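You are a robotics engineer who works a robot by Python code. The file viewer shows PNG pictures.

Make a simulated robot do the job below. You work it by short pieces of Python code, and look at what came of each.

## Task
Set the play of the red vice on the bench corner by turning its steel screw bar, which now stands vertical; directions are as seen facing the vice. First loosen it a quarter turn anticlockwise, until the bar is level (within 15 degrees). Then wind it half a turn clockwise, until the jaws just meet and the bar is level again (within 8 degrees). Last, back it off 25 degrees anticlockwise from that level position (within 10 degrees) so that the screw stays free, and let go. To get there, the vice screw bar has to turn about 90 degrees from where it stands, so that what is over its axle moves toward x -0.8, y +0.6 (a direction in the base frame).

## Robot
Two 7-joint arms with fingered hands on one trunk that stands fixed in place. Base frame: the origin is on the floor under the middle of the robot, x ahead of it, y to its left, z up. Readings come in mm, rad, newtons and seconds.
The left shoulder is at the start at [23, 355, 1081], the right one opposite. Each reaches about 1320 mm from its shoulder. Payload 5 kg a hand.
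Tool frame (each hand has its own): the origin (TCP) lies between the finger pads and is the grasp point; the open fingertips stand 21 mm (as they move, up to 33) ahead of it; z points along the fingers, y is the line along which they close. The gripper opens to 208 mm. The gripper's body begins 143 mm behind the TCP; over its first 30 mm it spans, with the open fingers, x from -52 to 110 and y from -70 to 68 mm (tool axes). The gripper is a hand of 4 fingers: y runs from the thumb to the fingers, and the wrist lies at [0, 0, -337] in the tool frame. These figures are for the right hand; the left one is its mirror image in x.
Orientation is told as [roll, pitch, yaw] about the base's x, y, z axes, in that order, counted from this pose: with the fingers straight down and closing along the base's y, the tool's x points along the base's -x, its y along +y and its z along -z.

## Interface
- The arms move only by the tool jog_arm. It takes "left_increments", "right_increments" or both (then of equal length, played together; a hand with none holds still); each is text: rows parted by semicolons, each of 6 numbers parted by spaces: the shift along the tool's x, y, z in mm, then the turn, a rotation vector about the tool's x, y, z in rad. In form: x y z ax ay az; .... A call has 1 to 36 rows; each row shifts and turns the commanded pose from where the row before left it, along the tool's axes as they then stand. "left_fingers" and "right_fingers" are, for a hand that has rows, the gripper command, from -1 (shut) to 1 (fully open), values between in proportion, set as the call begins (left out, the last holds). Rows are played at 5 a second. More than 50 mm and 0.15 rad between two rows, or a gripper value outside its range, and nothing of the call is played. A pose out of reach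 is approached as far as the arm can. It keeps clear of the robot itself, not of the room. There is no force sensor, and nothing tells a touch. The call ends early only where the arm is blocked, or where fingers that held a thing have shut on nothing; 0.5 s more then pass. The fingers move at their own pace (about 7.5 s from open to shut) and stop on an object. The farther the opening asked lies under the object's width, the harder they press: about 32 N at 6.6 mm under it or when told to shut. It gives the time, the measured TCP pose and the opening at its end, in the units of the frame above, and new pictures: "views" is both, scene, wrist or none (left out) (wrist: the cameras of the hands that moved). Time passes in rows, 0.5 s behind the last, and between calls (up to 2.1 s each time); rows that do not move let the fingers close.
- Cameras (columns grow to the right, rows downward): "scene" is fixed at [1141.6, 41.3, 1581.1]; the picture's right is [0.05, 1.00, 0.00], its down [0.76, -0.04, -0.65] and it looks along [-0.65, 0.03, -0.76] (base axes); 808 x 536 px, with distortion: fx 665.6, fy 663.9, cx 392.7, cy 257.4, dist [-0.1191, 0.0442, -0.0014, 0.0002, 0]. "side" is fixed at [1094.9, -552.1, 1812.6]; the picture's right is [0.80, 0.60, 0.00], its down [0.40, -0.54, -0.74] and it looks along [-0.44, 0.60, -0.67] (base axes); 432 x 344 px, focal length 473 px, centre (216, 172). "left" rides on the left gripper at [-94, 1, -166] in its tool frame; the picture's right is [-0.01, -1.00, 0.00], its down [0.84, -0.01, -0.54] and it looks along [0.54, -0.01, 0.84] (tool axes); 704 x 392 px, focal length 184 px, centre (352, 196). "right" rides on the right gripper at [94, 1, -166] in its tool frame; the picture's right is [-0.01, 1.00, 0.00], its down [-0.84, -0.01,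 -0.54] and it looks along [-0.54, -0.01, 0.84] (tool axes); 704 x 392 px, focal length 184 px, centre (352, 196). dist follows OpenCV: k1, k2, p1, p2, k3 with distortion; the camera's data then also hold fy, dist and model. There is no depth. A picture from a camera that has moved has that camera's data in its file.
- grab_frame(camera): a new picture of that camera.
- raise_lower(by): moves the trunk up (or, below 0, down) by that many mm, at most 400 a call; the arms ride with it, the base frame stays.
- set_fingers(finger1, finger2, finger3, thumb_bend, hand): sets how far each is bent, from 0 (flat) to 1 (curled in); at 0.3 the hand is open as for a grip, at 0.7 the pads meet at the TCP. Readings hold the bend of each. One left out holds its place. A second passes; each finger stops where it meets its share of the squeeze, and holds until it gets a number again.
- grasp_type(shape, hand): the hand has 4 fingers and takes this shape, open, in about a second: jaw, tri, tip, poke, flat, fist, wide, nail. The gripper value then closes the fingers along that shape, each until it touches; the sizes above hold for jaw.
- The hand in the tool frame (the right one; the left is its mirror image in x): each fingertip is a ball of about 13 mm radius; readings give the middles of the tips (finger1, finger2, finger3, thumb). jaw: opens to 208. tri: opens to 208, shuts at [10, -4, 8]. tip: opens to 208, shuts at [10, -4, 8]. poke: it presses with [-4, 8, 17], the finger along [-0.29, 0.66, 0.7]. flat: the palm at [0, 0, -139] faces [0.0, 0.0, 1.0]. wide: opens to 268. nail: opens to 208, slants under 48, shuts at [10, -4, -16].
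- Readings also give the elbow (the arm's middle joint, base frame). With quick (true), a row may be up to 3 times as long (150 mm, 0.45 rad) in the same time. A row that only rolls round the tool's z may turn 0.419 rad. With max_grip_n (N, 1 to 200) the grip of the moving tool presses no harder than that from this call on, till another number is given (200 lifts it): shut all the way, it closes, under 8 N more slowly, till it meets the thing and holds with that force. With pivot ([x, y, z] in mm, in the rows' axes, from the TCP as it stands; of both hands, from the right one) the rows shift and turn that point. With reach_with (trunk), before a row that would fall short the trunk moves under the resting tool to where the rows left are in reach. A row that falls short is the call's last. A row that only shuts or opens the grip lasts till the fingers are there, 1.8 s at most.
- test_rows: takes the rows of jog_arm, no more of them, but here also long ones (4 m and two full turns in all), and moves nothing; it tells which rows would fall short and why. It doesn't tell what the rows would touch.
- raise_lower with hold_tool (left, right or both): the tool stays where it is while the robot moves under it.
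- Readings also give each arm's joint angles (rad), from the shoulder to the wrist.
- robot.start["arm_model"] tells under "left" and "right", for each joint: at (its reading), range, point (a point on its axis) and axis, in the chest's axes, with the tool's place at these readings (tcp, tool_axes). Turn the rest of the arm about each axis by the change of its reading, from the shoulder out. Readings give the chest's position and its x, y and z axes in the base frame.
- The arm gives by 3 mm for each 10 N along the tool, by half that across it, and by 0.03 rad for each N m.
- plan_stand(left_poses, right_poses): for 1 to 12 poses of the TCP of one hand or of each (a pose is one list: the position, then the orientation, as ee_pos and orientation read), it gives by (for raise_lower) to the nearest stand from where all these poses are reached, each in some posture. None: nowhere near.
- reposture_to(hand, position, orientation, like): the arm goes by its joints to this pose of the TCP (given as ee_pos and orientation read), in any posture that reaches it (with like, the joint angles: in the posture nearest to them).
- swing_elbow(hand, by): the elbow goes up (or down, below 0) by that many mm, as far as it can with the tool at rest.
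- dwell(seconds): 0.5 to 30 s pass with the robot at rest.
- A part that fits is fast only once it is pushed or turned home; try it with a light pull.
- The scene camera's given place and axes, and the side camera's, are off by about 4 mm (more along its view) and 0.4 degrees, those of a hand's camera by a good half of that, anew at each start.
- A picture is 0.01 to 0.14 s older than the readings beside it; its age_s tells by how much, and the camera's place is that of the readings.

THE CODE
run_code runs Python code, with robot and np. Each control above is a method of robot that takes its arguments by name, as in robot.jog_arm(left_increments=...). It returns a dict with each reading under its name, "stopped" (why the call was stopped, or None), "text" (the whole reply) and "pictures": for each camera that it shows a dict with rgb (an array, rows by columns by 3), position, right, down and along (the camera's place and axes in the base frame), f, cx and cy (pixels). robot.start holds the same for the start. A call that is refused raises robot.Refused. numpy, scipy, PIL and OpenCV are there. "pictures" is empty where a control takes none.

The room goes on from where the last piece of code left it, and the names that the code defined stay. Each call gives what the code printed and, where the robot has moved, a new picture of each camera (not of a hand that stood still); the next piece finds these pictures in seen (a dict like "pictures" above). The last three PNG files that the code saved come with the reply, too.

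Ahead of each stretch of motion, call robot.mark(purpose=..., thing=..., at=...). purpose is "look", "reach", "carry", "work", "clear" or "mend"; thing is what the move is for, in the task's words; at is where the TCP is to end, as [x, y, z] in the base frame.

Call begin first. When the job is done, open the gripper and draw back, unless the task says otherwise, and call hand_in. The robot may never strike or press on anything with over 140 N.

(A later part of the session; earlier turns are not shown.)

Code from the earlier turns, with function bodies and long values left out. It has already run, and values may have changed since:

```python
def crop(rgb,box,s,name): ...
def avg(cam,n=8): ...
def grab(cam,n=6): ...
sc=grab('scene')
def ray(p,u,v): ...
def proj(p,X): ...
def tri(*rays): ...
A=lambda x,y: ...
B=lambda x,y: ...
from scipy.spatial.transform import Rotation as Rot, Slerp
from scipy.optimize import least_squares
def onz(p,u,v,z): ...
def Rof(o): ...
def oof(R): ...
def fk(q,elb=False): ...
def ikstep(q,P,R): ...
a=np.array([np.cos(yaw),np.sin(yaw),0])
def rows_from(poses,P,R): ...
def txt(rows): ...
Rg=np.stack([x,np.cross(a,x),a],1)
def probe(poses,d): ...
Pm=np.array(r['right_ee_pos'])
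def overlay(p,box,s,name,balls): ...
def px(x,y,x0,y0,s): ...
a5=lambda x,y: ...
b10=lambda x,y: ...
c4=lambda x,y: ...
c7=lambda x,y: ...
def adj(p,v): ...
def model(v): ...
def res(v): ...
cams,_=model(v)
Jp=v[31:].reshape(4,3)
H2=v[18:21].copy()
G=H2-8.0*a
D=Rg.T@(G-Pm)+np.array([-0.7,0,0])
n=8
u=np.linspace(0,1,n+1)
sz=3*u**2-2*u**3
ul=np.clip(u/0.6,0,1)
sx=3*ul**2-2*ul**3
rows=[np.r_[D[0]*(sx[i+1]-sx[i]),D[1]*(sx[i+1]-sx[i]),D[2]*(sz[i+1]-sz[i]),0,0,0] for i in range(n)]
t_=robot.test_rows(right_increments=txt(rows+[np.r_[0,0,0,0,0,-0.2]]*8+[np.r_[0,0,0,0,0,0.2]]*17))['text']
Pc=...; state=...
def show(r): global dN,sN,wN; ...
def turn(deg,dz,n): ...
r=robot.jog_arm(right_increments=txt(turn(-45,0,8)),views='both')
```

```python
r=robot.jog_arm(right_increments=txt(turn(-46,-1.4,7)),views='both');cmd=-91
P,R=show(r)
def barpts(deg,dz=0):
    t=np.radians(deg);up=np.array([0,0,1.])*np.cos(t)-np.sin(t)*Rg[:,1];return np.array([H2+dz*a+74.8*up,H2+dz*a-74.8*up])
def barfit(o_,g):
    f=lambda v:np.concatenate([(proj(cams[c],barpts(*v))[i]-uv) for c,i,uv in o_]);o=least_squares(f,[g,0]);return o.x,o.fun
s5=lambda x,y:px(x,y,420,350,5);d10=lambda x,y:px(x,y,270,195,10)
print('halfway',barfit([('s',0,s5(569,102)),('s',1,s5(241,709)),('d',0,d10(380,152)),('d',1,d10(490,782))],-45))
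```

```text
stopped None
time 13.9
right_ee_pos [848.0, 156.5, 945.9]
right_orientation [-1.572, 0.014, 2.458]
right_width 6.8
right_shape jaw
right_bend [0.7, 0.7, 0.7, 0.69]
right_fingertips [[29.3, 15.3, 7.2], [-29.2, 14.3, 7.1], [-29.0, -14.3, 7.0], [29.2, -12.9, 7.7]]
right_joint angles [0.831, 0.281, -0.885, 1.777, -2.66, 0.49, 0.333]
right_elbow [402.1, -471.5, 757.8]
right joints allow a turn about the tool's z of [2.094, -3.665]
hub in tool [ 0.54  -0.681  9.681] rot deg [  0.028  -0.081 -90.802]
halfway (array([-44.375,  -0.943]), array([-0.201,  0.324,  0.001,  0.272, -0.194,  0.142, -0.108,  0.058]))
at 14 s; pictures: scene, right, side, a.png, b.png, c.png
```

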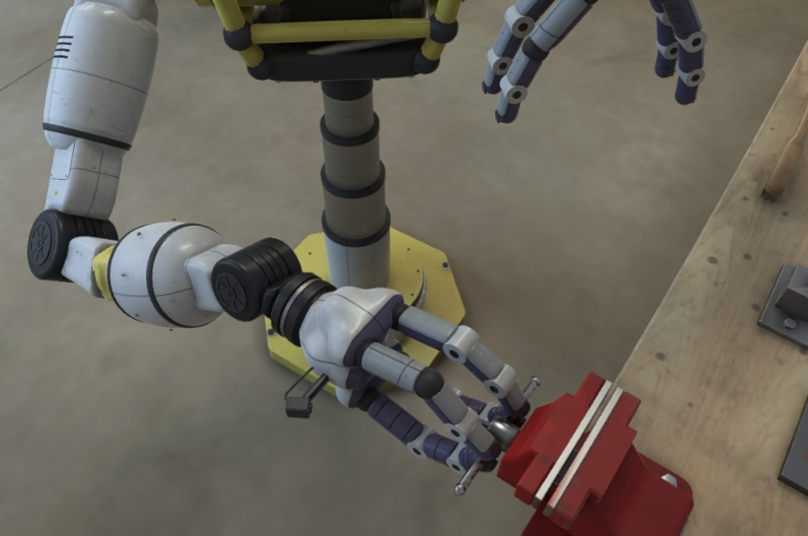

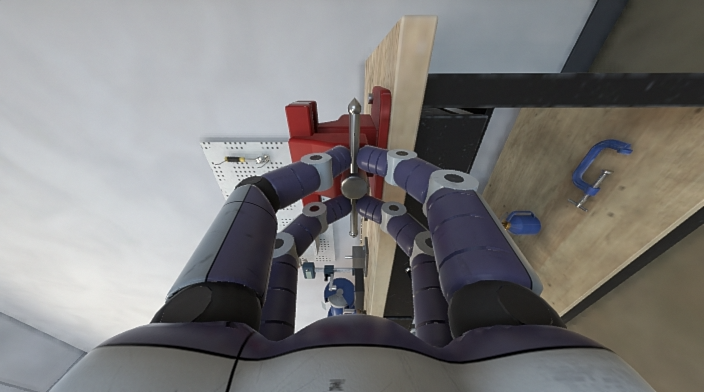

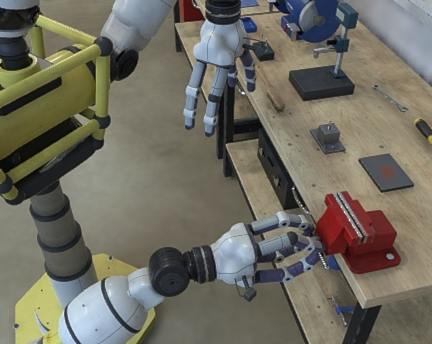

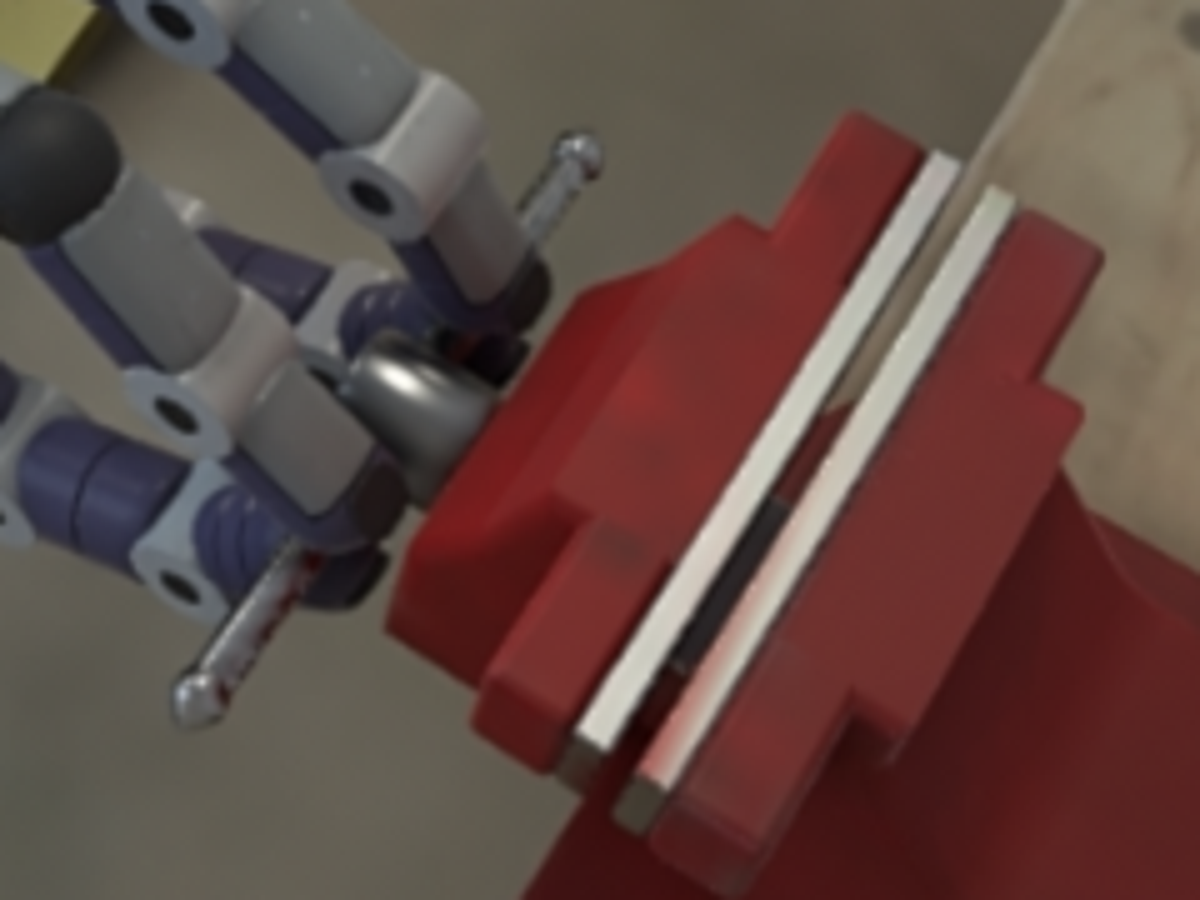

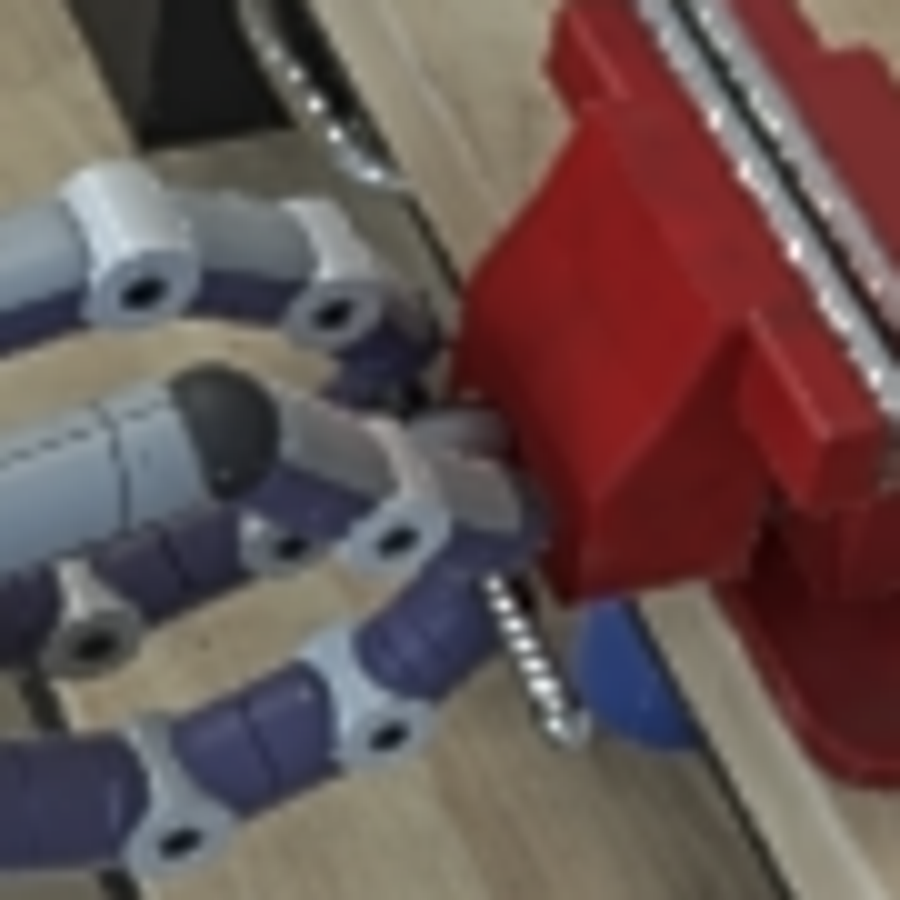

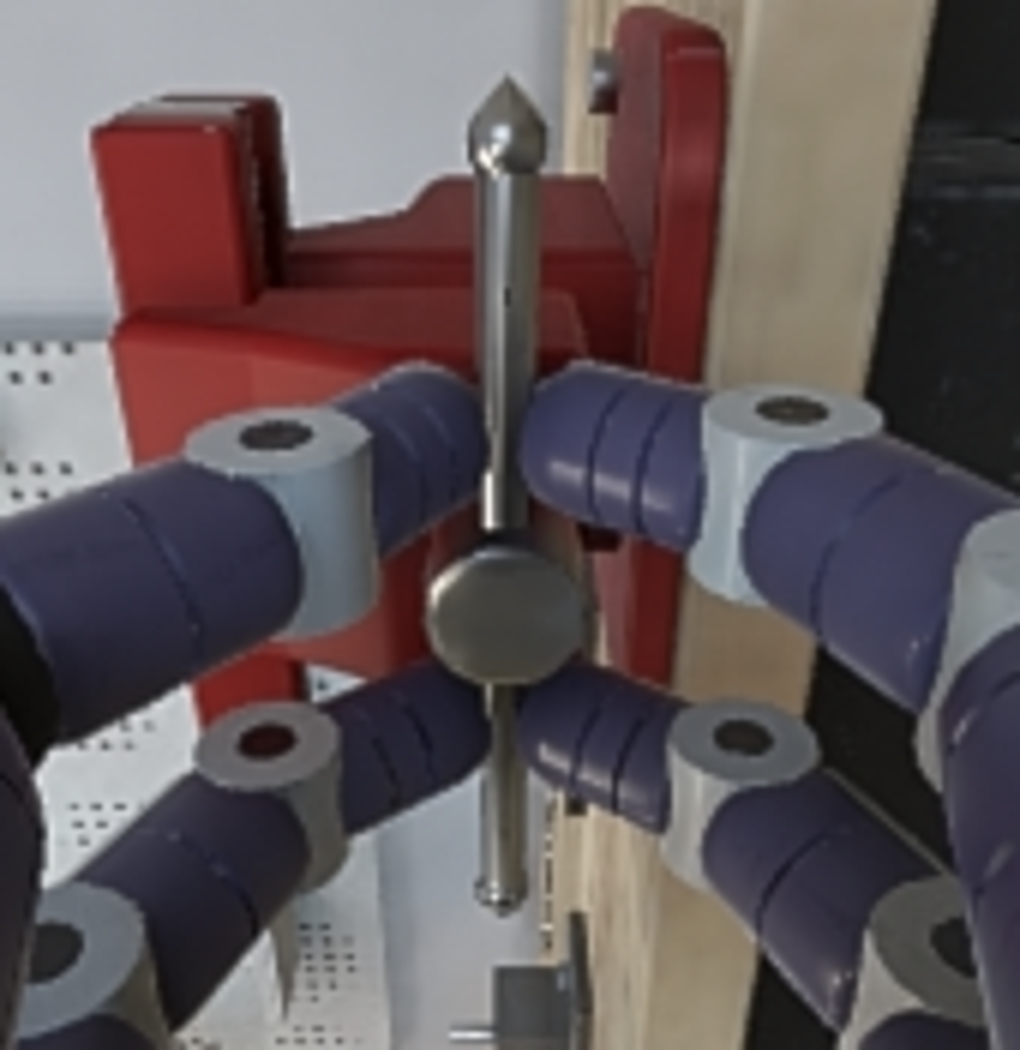

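```python
print(barfit([('s',0,s5(578,157)),('s',1,s5(196,699)),('d',1,d10(567,728))],-90))
rows=turn(181.5,3.0,26)
print(robot.test_rows(right_increments=txt(rows))['text'])
print(robot.test_rows(right_increments=txt(turn(200,3.0,28)))['text'])
print(robot.test_rows(right_increments=txt(rows+turn(-26,0,5)+[np.r_[0,0,-40,0,0,0]]*3))['text'])
```

```text
(array([-89.97,  -1.63]), array([-0.527, -0.46 ,  0.725,  0.257, -0.483, -0.749]))
every row is in reach
right fingertips at the last pose, as now bent (base frame): [[833.0, 183.0, 962.0], [878.0, 146.0, 960.0], [878.0, 146.0, 932.0], [832.0, 183.0, 934.0]]
every row is in reach
right fingertips at the last pose, as now bent (base frame): [[838.0, 179.0, 970.0], [880.0, 144.0, 950.0], [873.0, 150.0, 924.0], [830.0, 185.0, 944.0]]
every row is in reach
right fingertips at the last pose, as now bent (base frame): [[754.0, 92.0, 947.0], [795.0, 59.0, 971.0], [804.0, 51.0, 946.0], [763.0, 85.0, 922.0]]
at 14 s; pictures: scene, side
```

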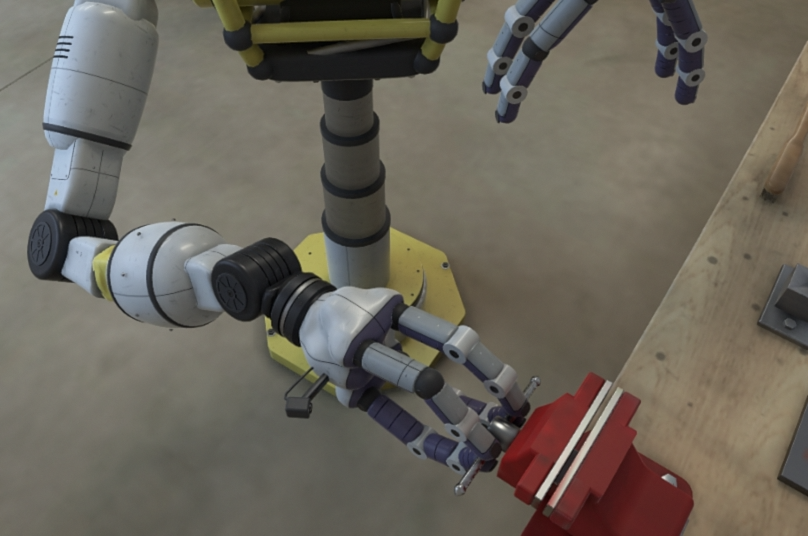

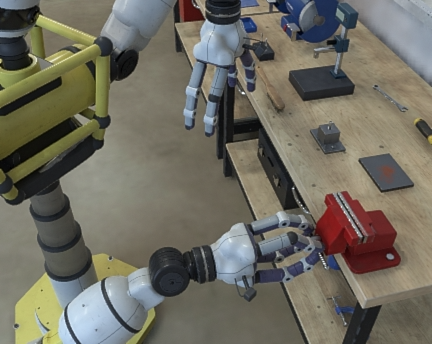

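```python
w=np.r_[4,6.5,[8]*11,7,6,5,4.5,[4]*10,3.5,3.5,3,3,2.5,2,1.5];w=w/w.sum()
rows=[np.r_[0,0,3.0*k,0,0,np.radians(181.5)*k] for k in w]
t_=robot.test_rows(right_increments=txt(rows))['text'];print(len(rows),t_[:100])
if t_.startswith('every row'):
    robot.mark(purpose='work',thing='vice screw bar: wind half a turn clockwise',at=[round(float(v),1) for v in G+1.5*a])
    r=robot.jog_arm(right_increments=txt(rows),views='both');cmd=90.5
    P,R=show(r)
```

```text
34 every row is in reach
right fingertips at the last pose, as now bent (base frame): [[833.0, 183.0, 9
stopped None
time 21.0
right_ee_pos [851.2, 158.8, 945.5]
right_orientation [1.568, 0.005, -0.694]
right_width 6.9
right_shape jaw
right_bend [0.7, 0.7, 0.7, 0.69]
right_fingertips [[28.6, 13.7, 6.9], [-29.0, 14.7, 7.2], [-29.0, -14.3, 7.0], [29.6, -13.9, 7.9]]
right_joint angles [0.483, -0.258, -0.288, 1.772, -2.478, 0.895, 2.592]
right_elbow [279.5, -217.7, 658.8]
right joints allow a turn about the tool's z of [0.0, -6.283]
hub in tool [0.565 1.114 5.867] rot deg [ 0.567 -0.318 90.286]
at 21 s; pictures: scene, right, side, a.png, b.png, c.png
```

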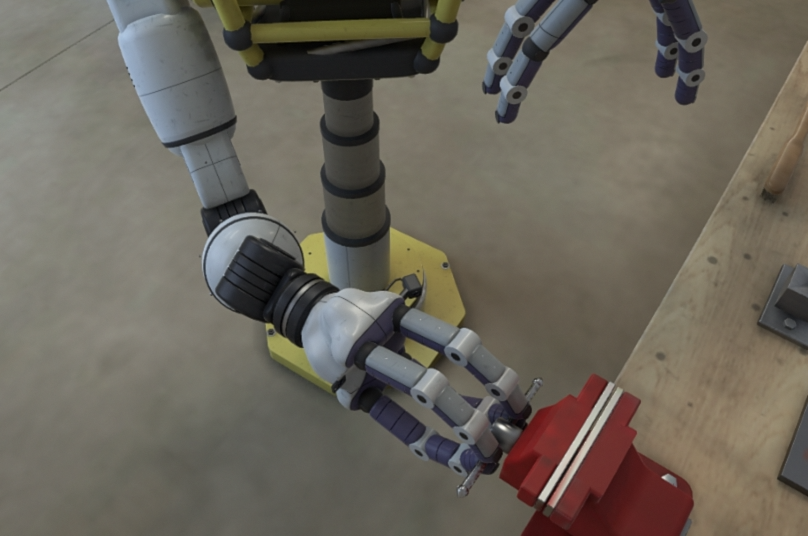

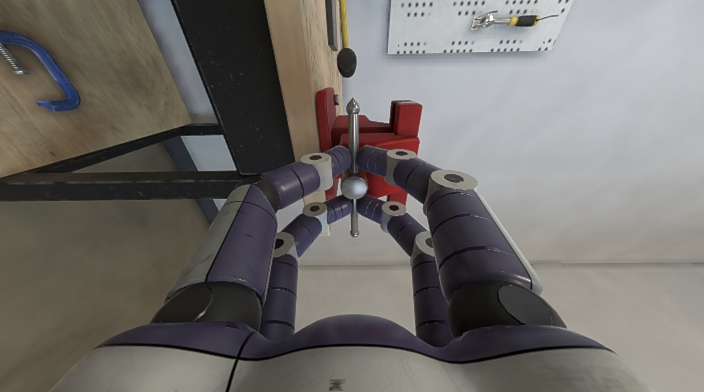

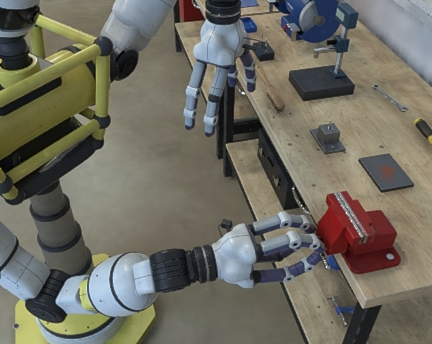

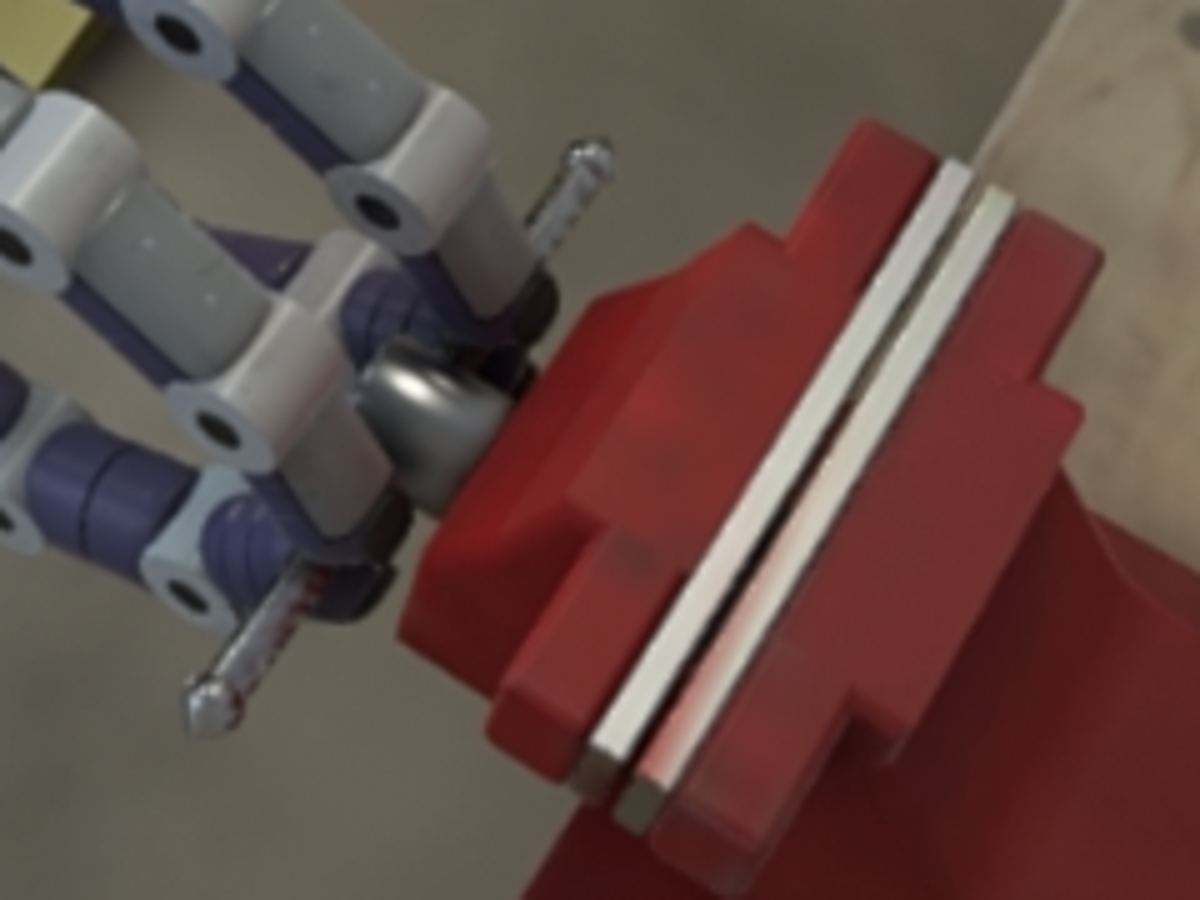

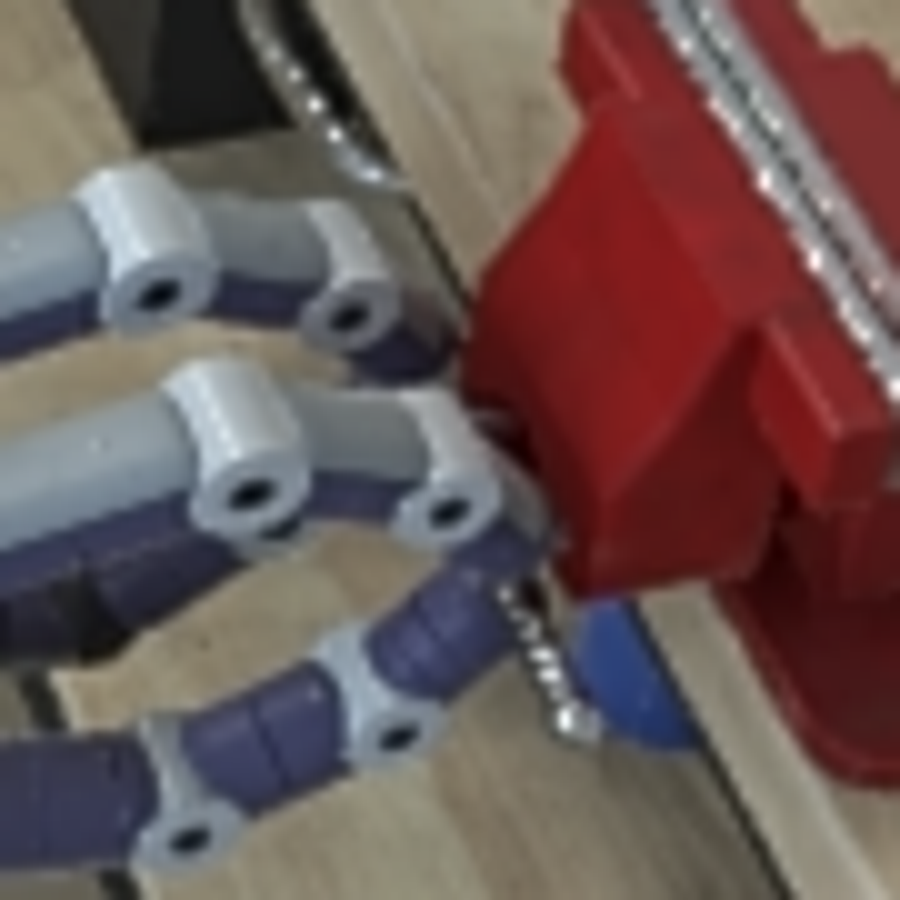

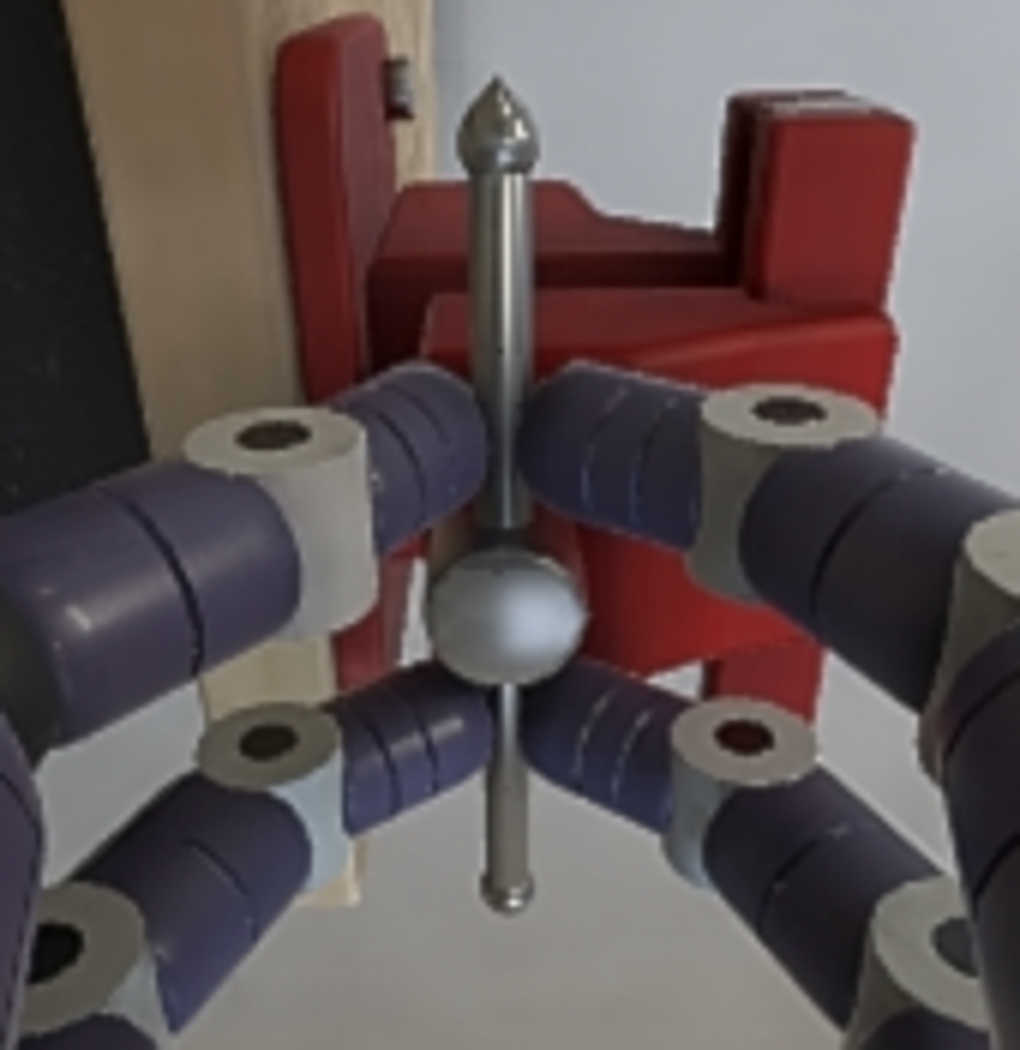

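```python
fit=barfit([('s',1,s5(590,164)),('s',0,s5(208,706)),('d',0,d10(578,722))],90);print(fit)
sLevel=sN
# brightness profile across the jaw plates (mm along the axle)
from scipy.ndimage import map_coordinates
c0=Jp[0]*0.6+Jp[1]*0.4;tt=np.arange(-5,16,1.)
for nm,im in(('start',sc),('level',sLevel)):
    uv=proj(cams['s'],c0+np.outer(tt,a));print(nm,map_coordinates(im['rgb'][...,1].astype(float),[uv[:,1],uv[:,0]],order=1).round())
if abs(fit[0][0]-90)<4:
    rows=turn(-26.2,-0.4,7)
    t_=robot.test_rows(right_increments=txt(rows))['text'];print(t_[:60])
    robot.mark(purpose='work',thing='vice screw bar: back off 25 degrees anticlockwise',at=[round(float(v),1) for v in G+1.1*a])
    r=robot.jog_arm(right_increments=txt(rows),views='both');cmd=64.3
    P,R=show(r)
```

```text
(array([89.726,  1.17 ]), array([-0.721, -0.359,  0.782,  0.334, -0.396, -0.506]))
start [ 44.  44.  92. 181. 196. 195. 197. 196. 145.  84. 105. 105.  94. 156. 194. 194. 192. 193. 173.  94.  47.]
level [ 45.  45.  46.  63. 139. 192. 196. 196. 198. 179. 106.  70.  84. 157. 194. 193. 192. 192. 173.  95.  48.]
every row is in reach
right fingertips at the last pose, as 
stopped None
time 22.6
right_ee_pos [851.0, 158.4, 945.9]
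right_orientation [1.573, -0.443, -0.689]
right_width 6.9
right_shape jaw
right_bend [0.7, 0.7, 0.7, 0.69]
right_fingertips [[28.1, 14.6, 7.1], [-29.4, 14.4, 7.0], [-29.0, -14.3, 7.0], [30.3, -14.3, 8.7]]
right_joint angles [0.536, -0.117, -0.412, 1.772, -2.463, 0.796, 2.307]
right_elbow [302.4, -281.3, 663.2]
right joints allow a turn about the tool's z of [0.524, -6.283]
hub in tool [0.269 0.888 6.311] rot deg [ 0.134 -0.227 64.618]
at 23 s; pictures: scene, right, side, a.png, b.png, c.png
```

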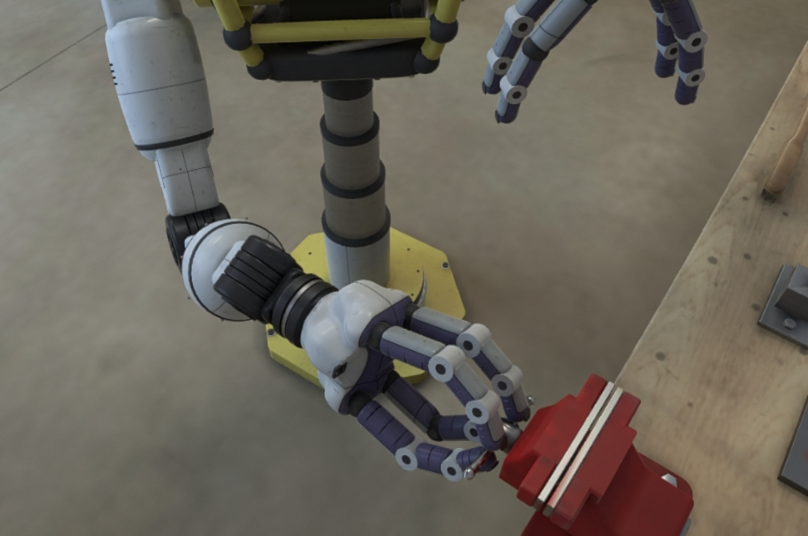

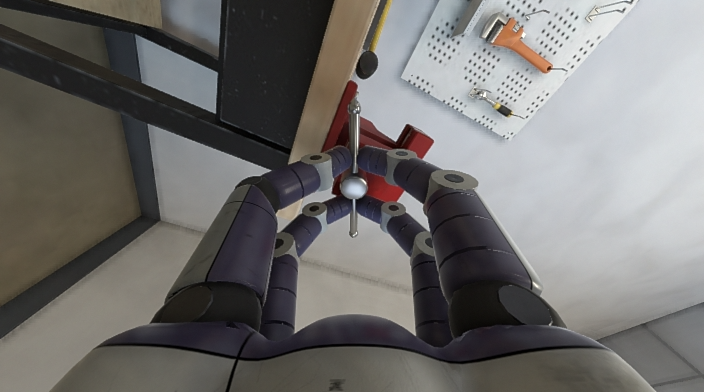

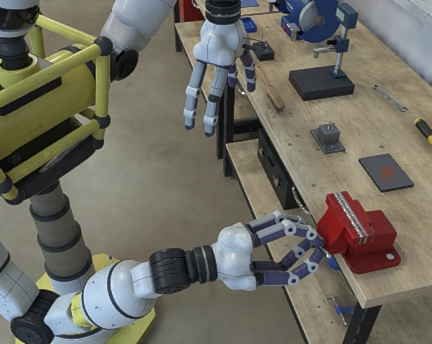

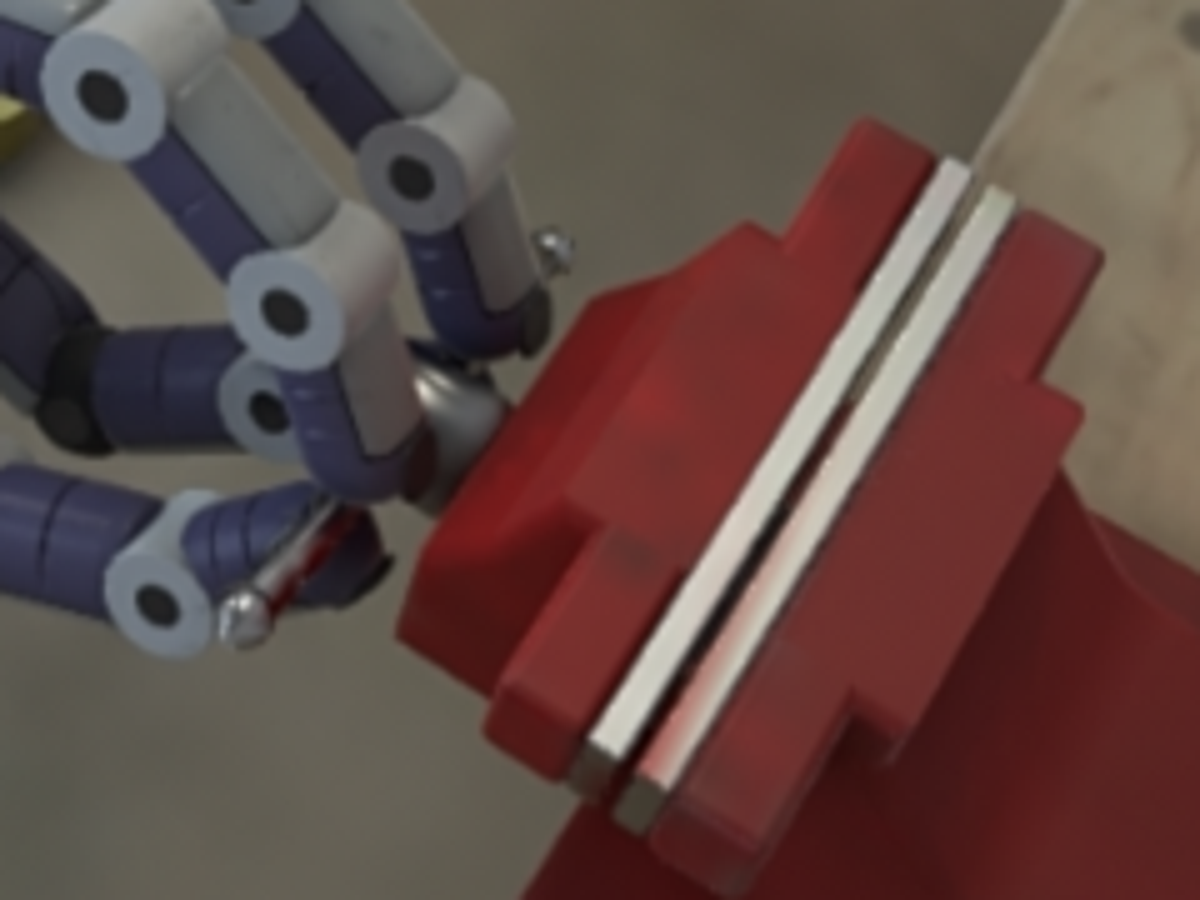

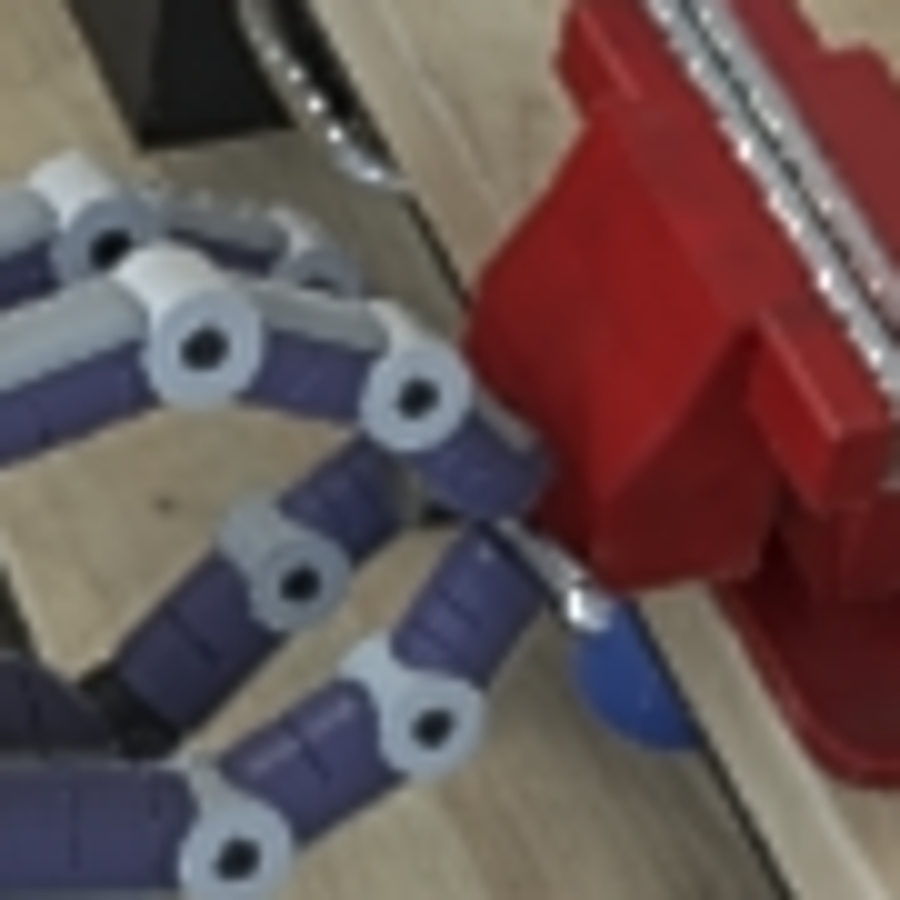

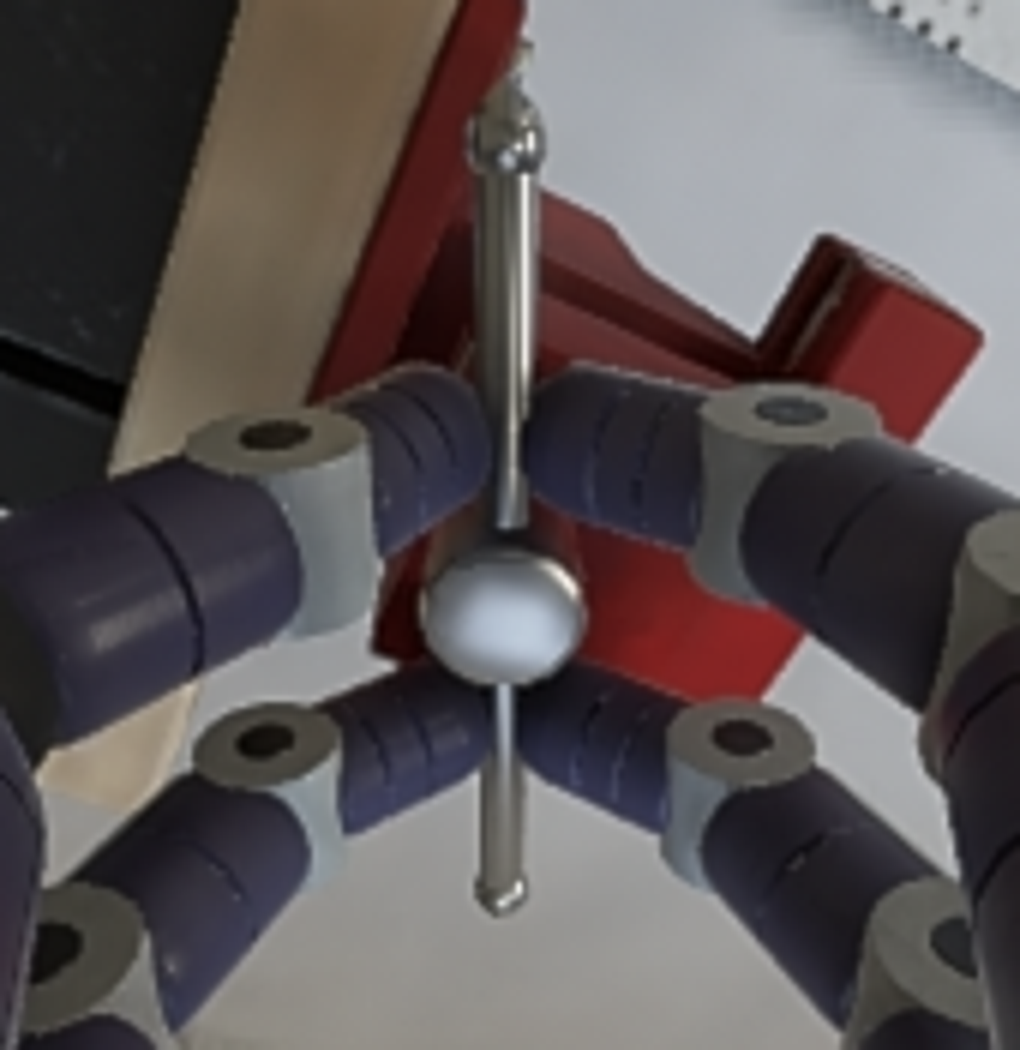

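```python
fit=barfit([('s',1,s5(551,252)),('s',0,s5(246,618)),('d',0,d10(590,606))],65);print(fit)
rows=[np.zeros(6)]*5+turn(0,-140,11)
t_=robot.test_rows(right_increments=txt(rows))['text'];print(t_[:60])
if abs(fit[0][0]-65)<4 and t_.startswith('every row'):
    robot.mark(purpose='clear',thing='vice screw bar',at=[round(float(v),1) for v in G-139*a])
    r=robot.jog_arm(right_increments=txt(rows),right_fingers=0.0,views='both')
    P,R=show(r)
```

```text
(array([65.271,  1.441]), array([-0.346,  0.331,  0.064,  0.467, -0.509,  0.048]))
every row is in reach
right fingertips at the last pose, as 
stopped None
time 27.3
right_ee_pos [762.4, 52.3, 946.9]
right_orientation [1.576, -0.45, -0.684]
right_width 103.1
right_shape jaw
right_bend [0.5, 0.5, 0.5, 0.5]
right_fingertips [[28.7, 63.7, 9.0], [-28.9, 64.4, 8.1], [-28.6, -65.0, 8.2], [30.4, -63.7, 7.9]]
right_joint angles [0.389, 0.04, -0.344, 2.075, -2.382, 0.901, 2.353]
right_elbow [244.9, -364.2, 618.5]
right joints allow a turn about the tool's z of [0.873, -6.283]
hub in tool [ -0.794  -1.469 144.525] rot deg [-0.275 -0.162 64.217]
at 27 s; pictures: scene, right, side, a.png, b.png, c.png
```

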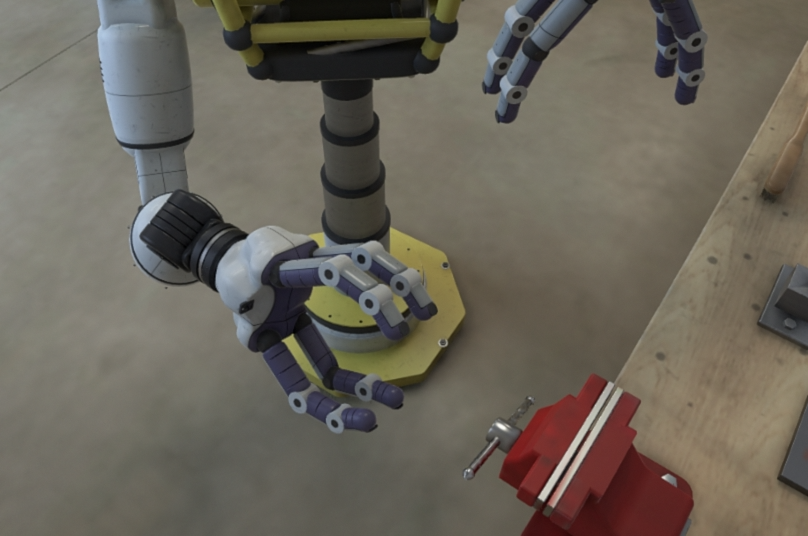

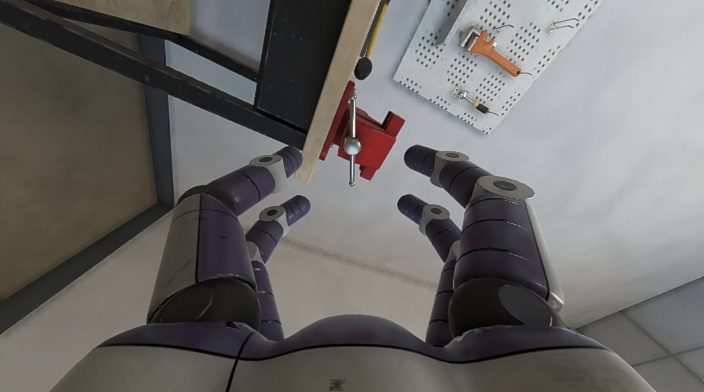

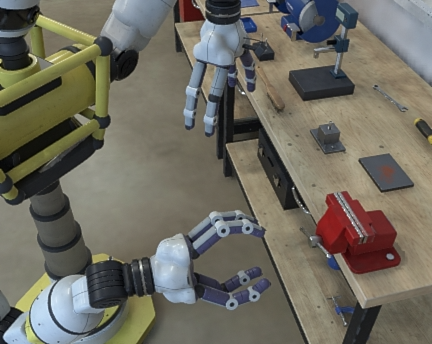

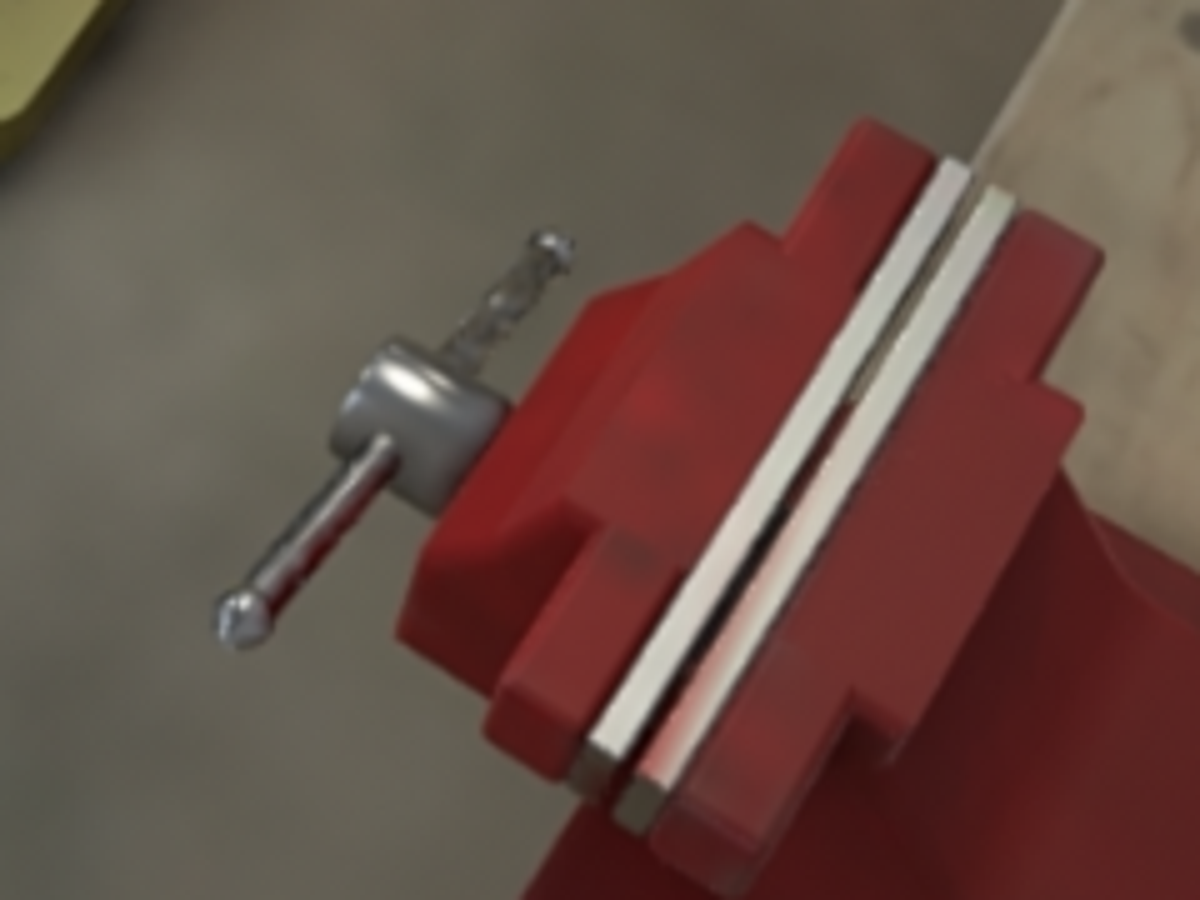

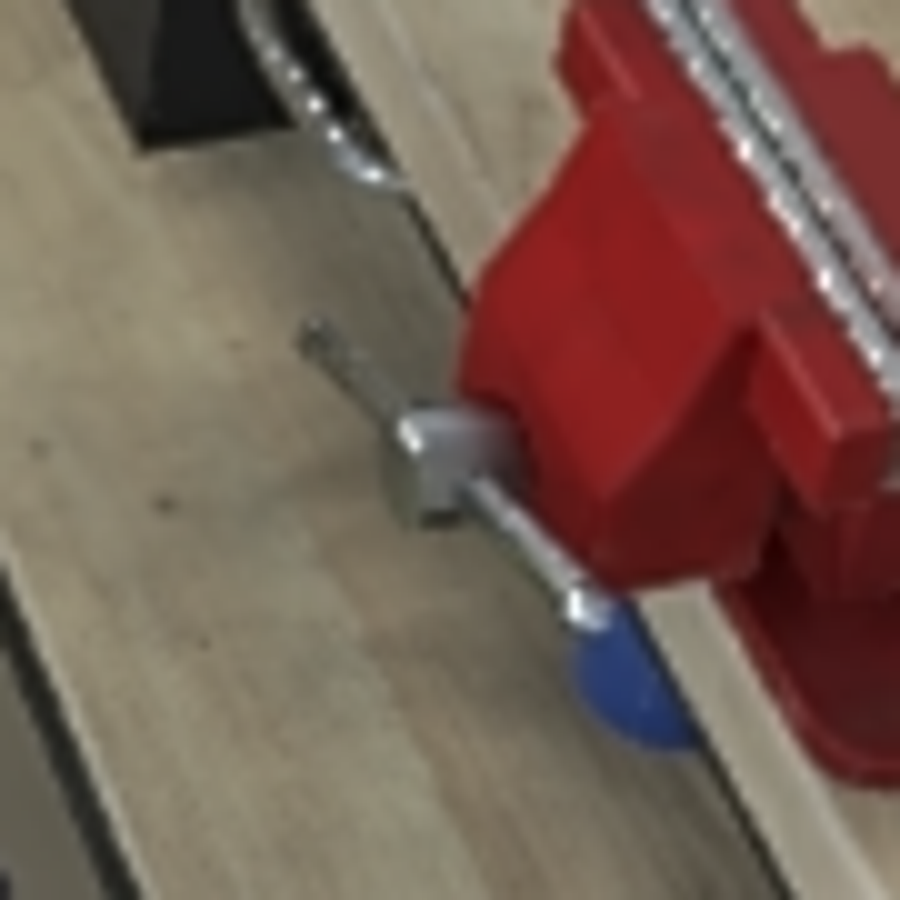

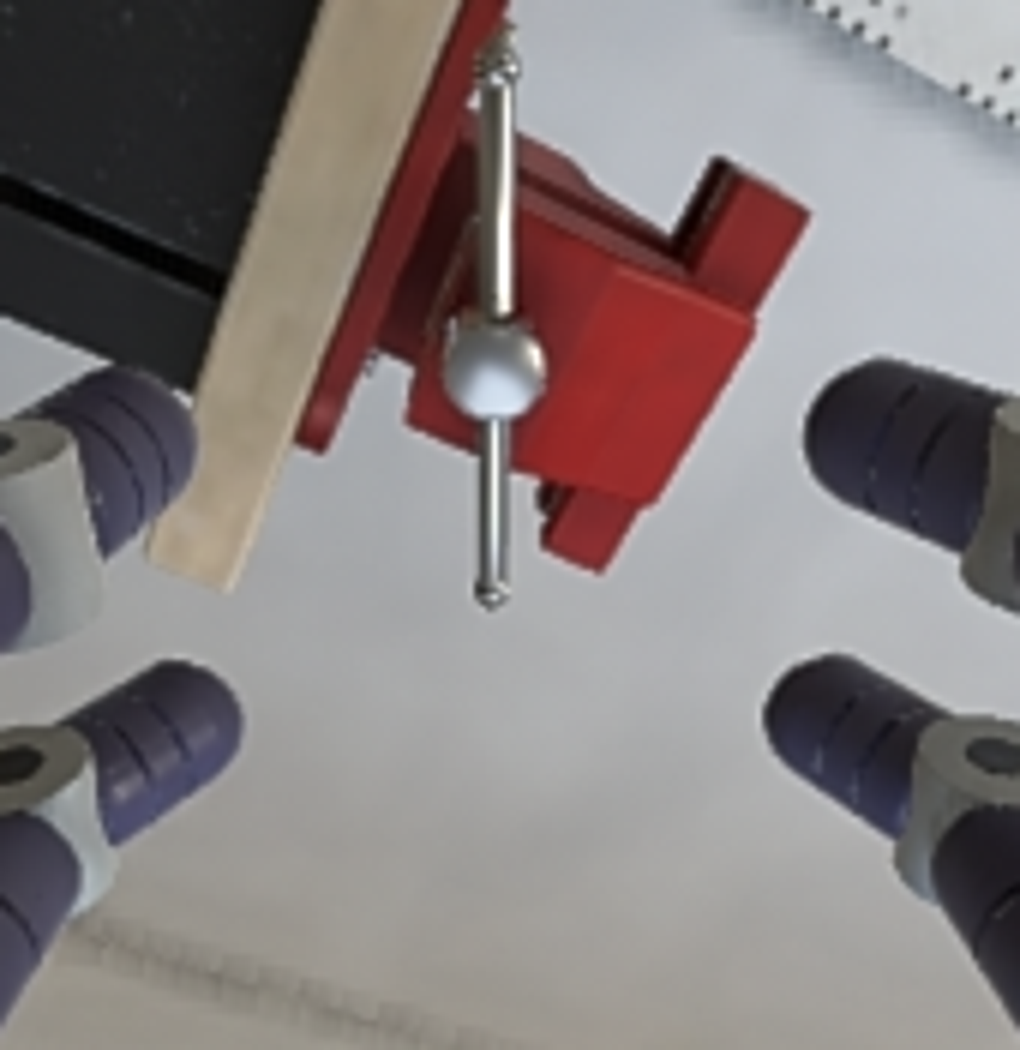

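```python
print(barfit([('s',1,s5(551,252)),('s',0,s5(243,618)),('d',0,d10(590,606)),('d',1,d10(316,338))],65))
```

```text
(array([65.447,  1.188]), array([-0.472,  0.061,  0.362,  0.482, -0.613,  0.163,  0.056,  0.264]))
at 27 s; pictures: none, as the robot has not moved
```

Request:
hand_in()

```text
Handed in.
```

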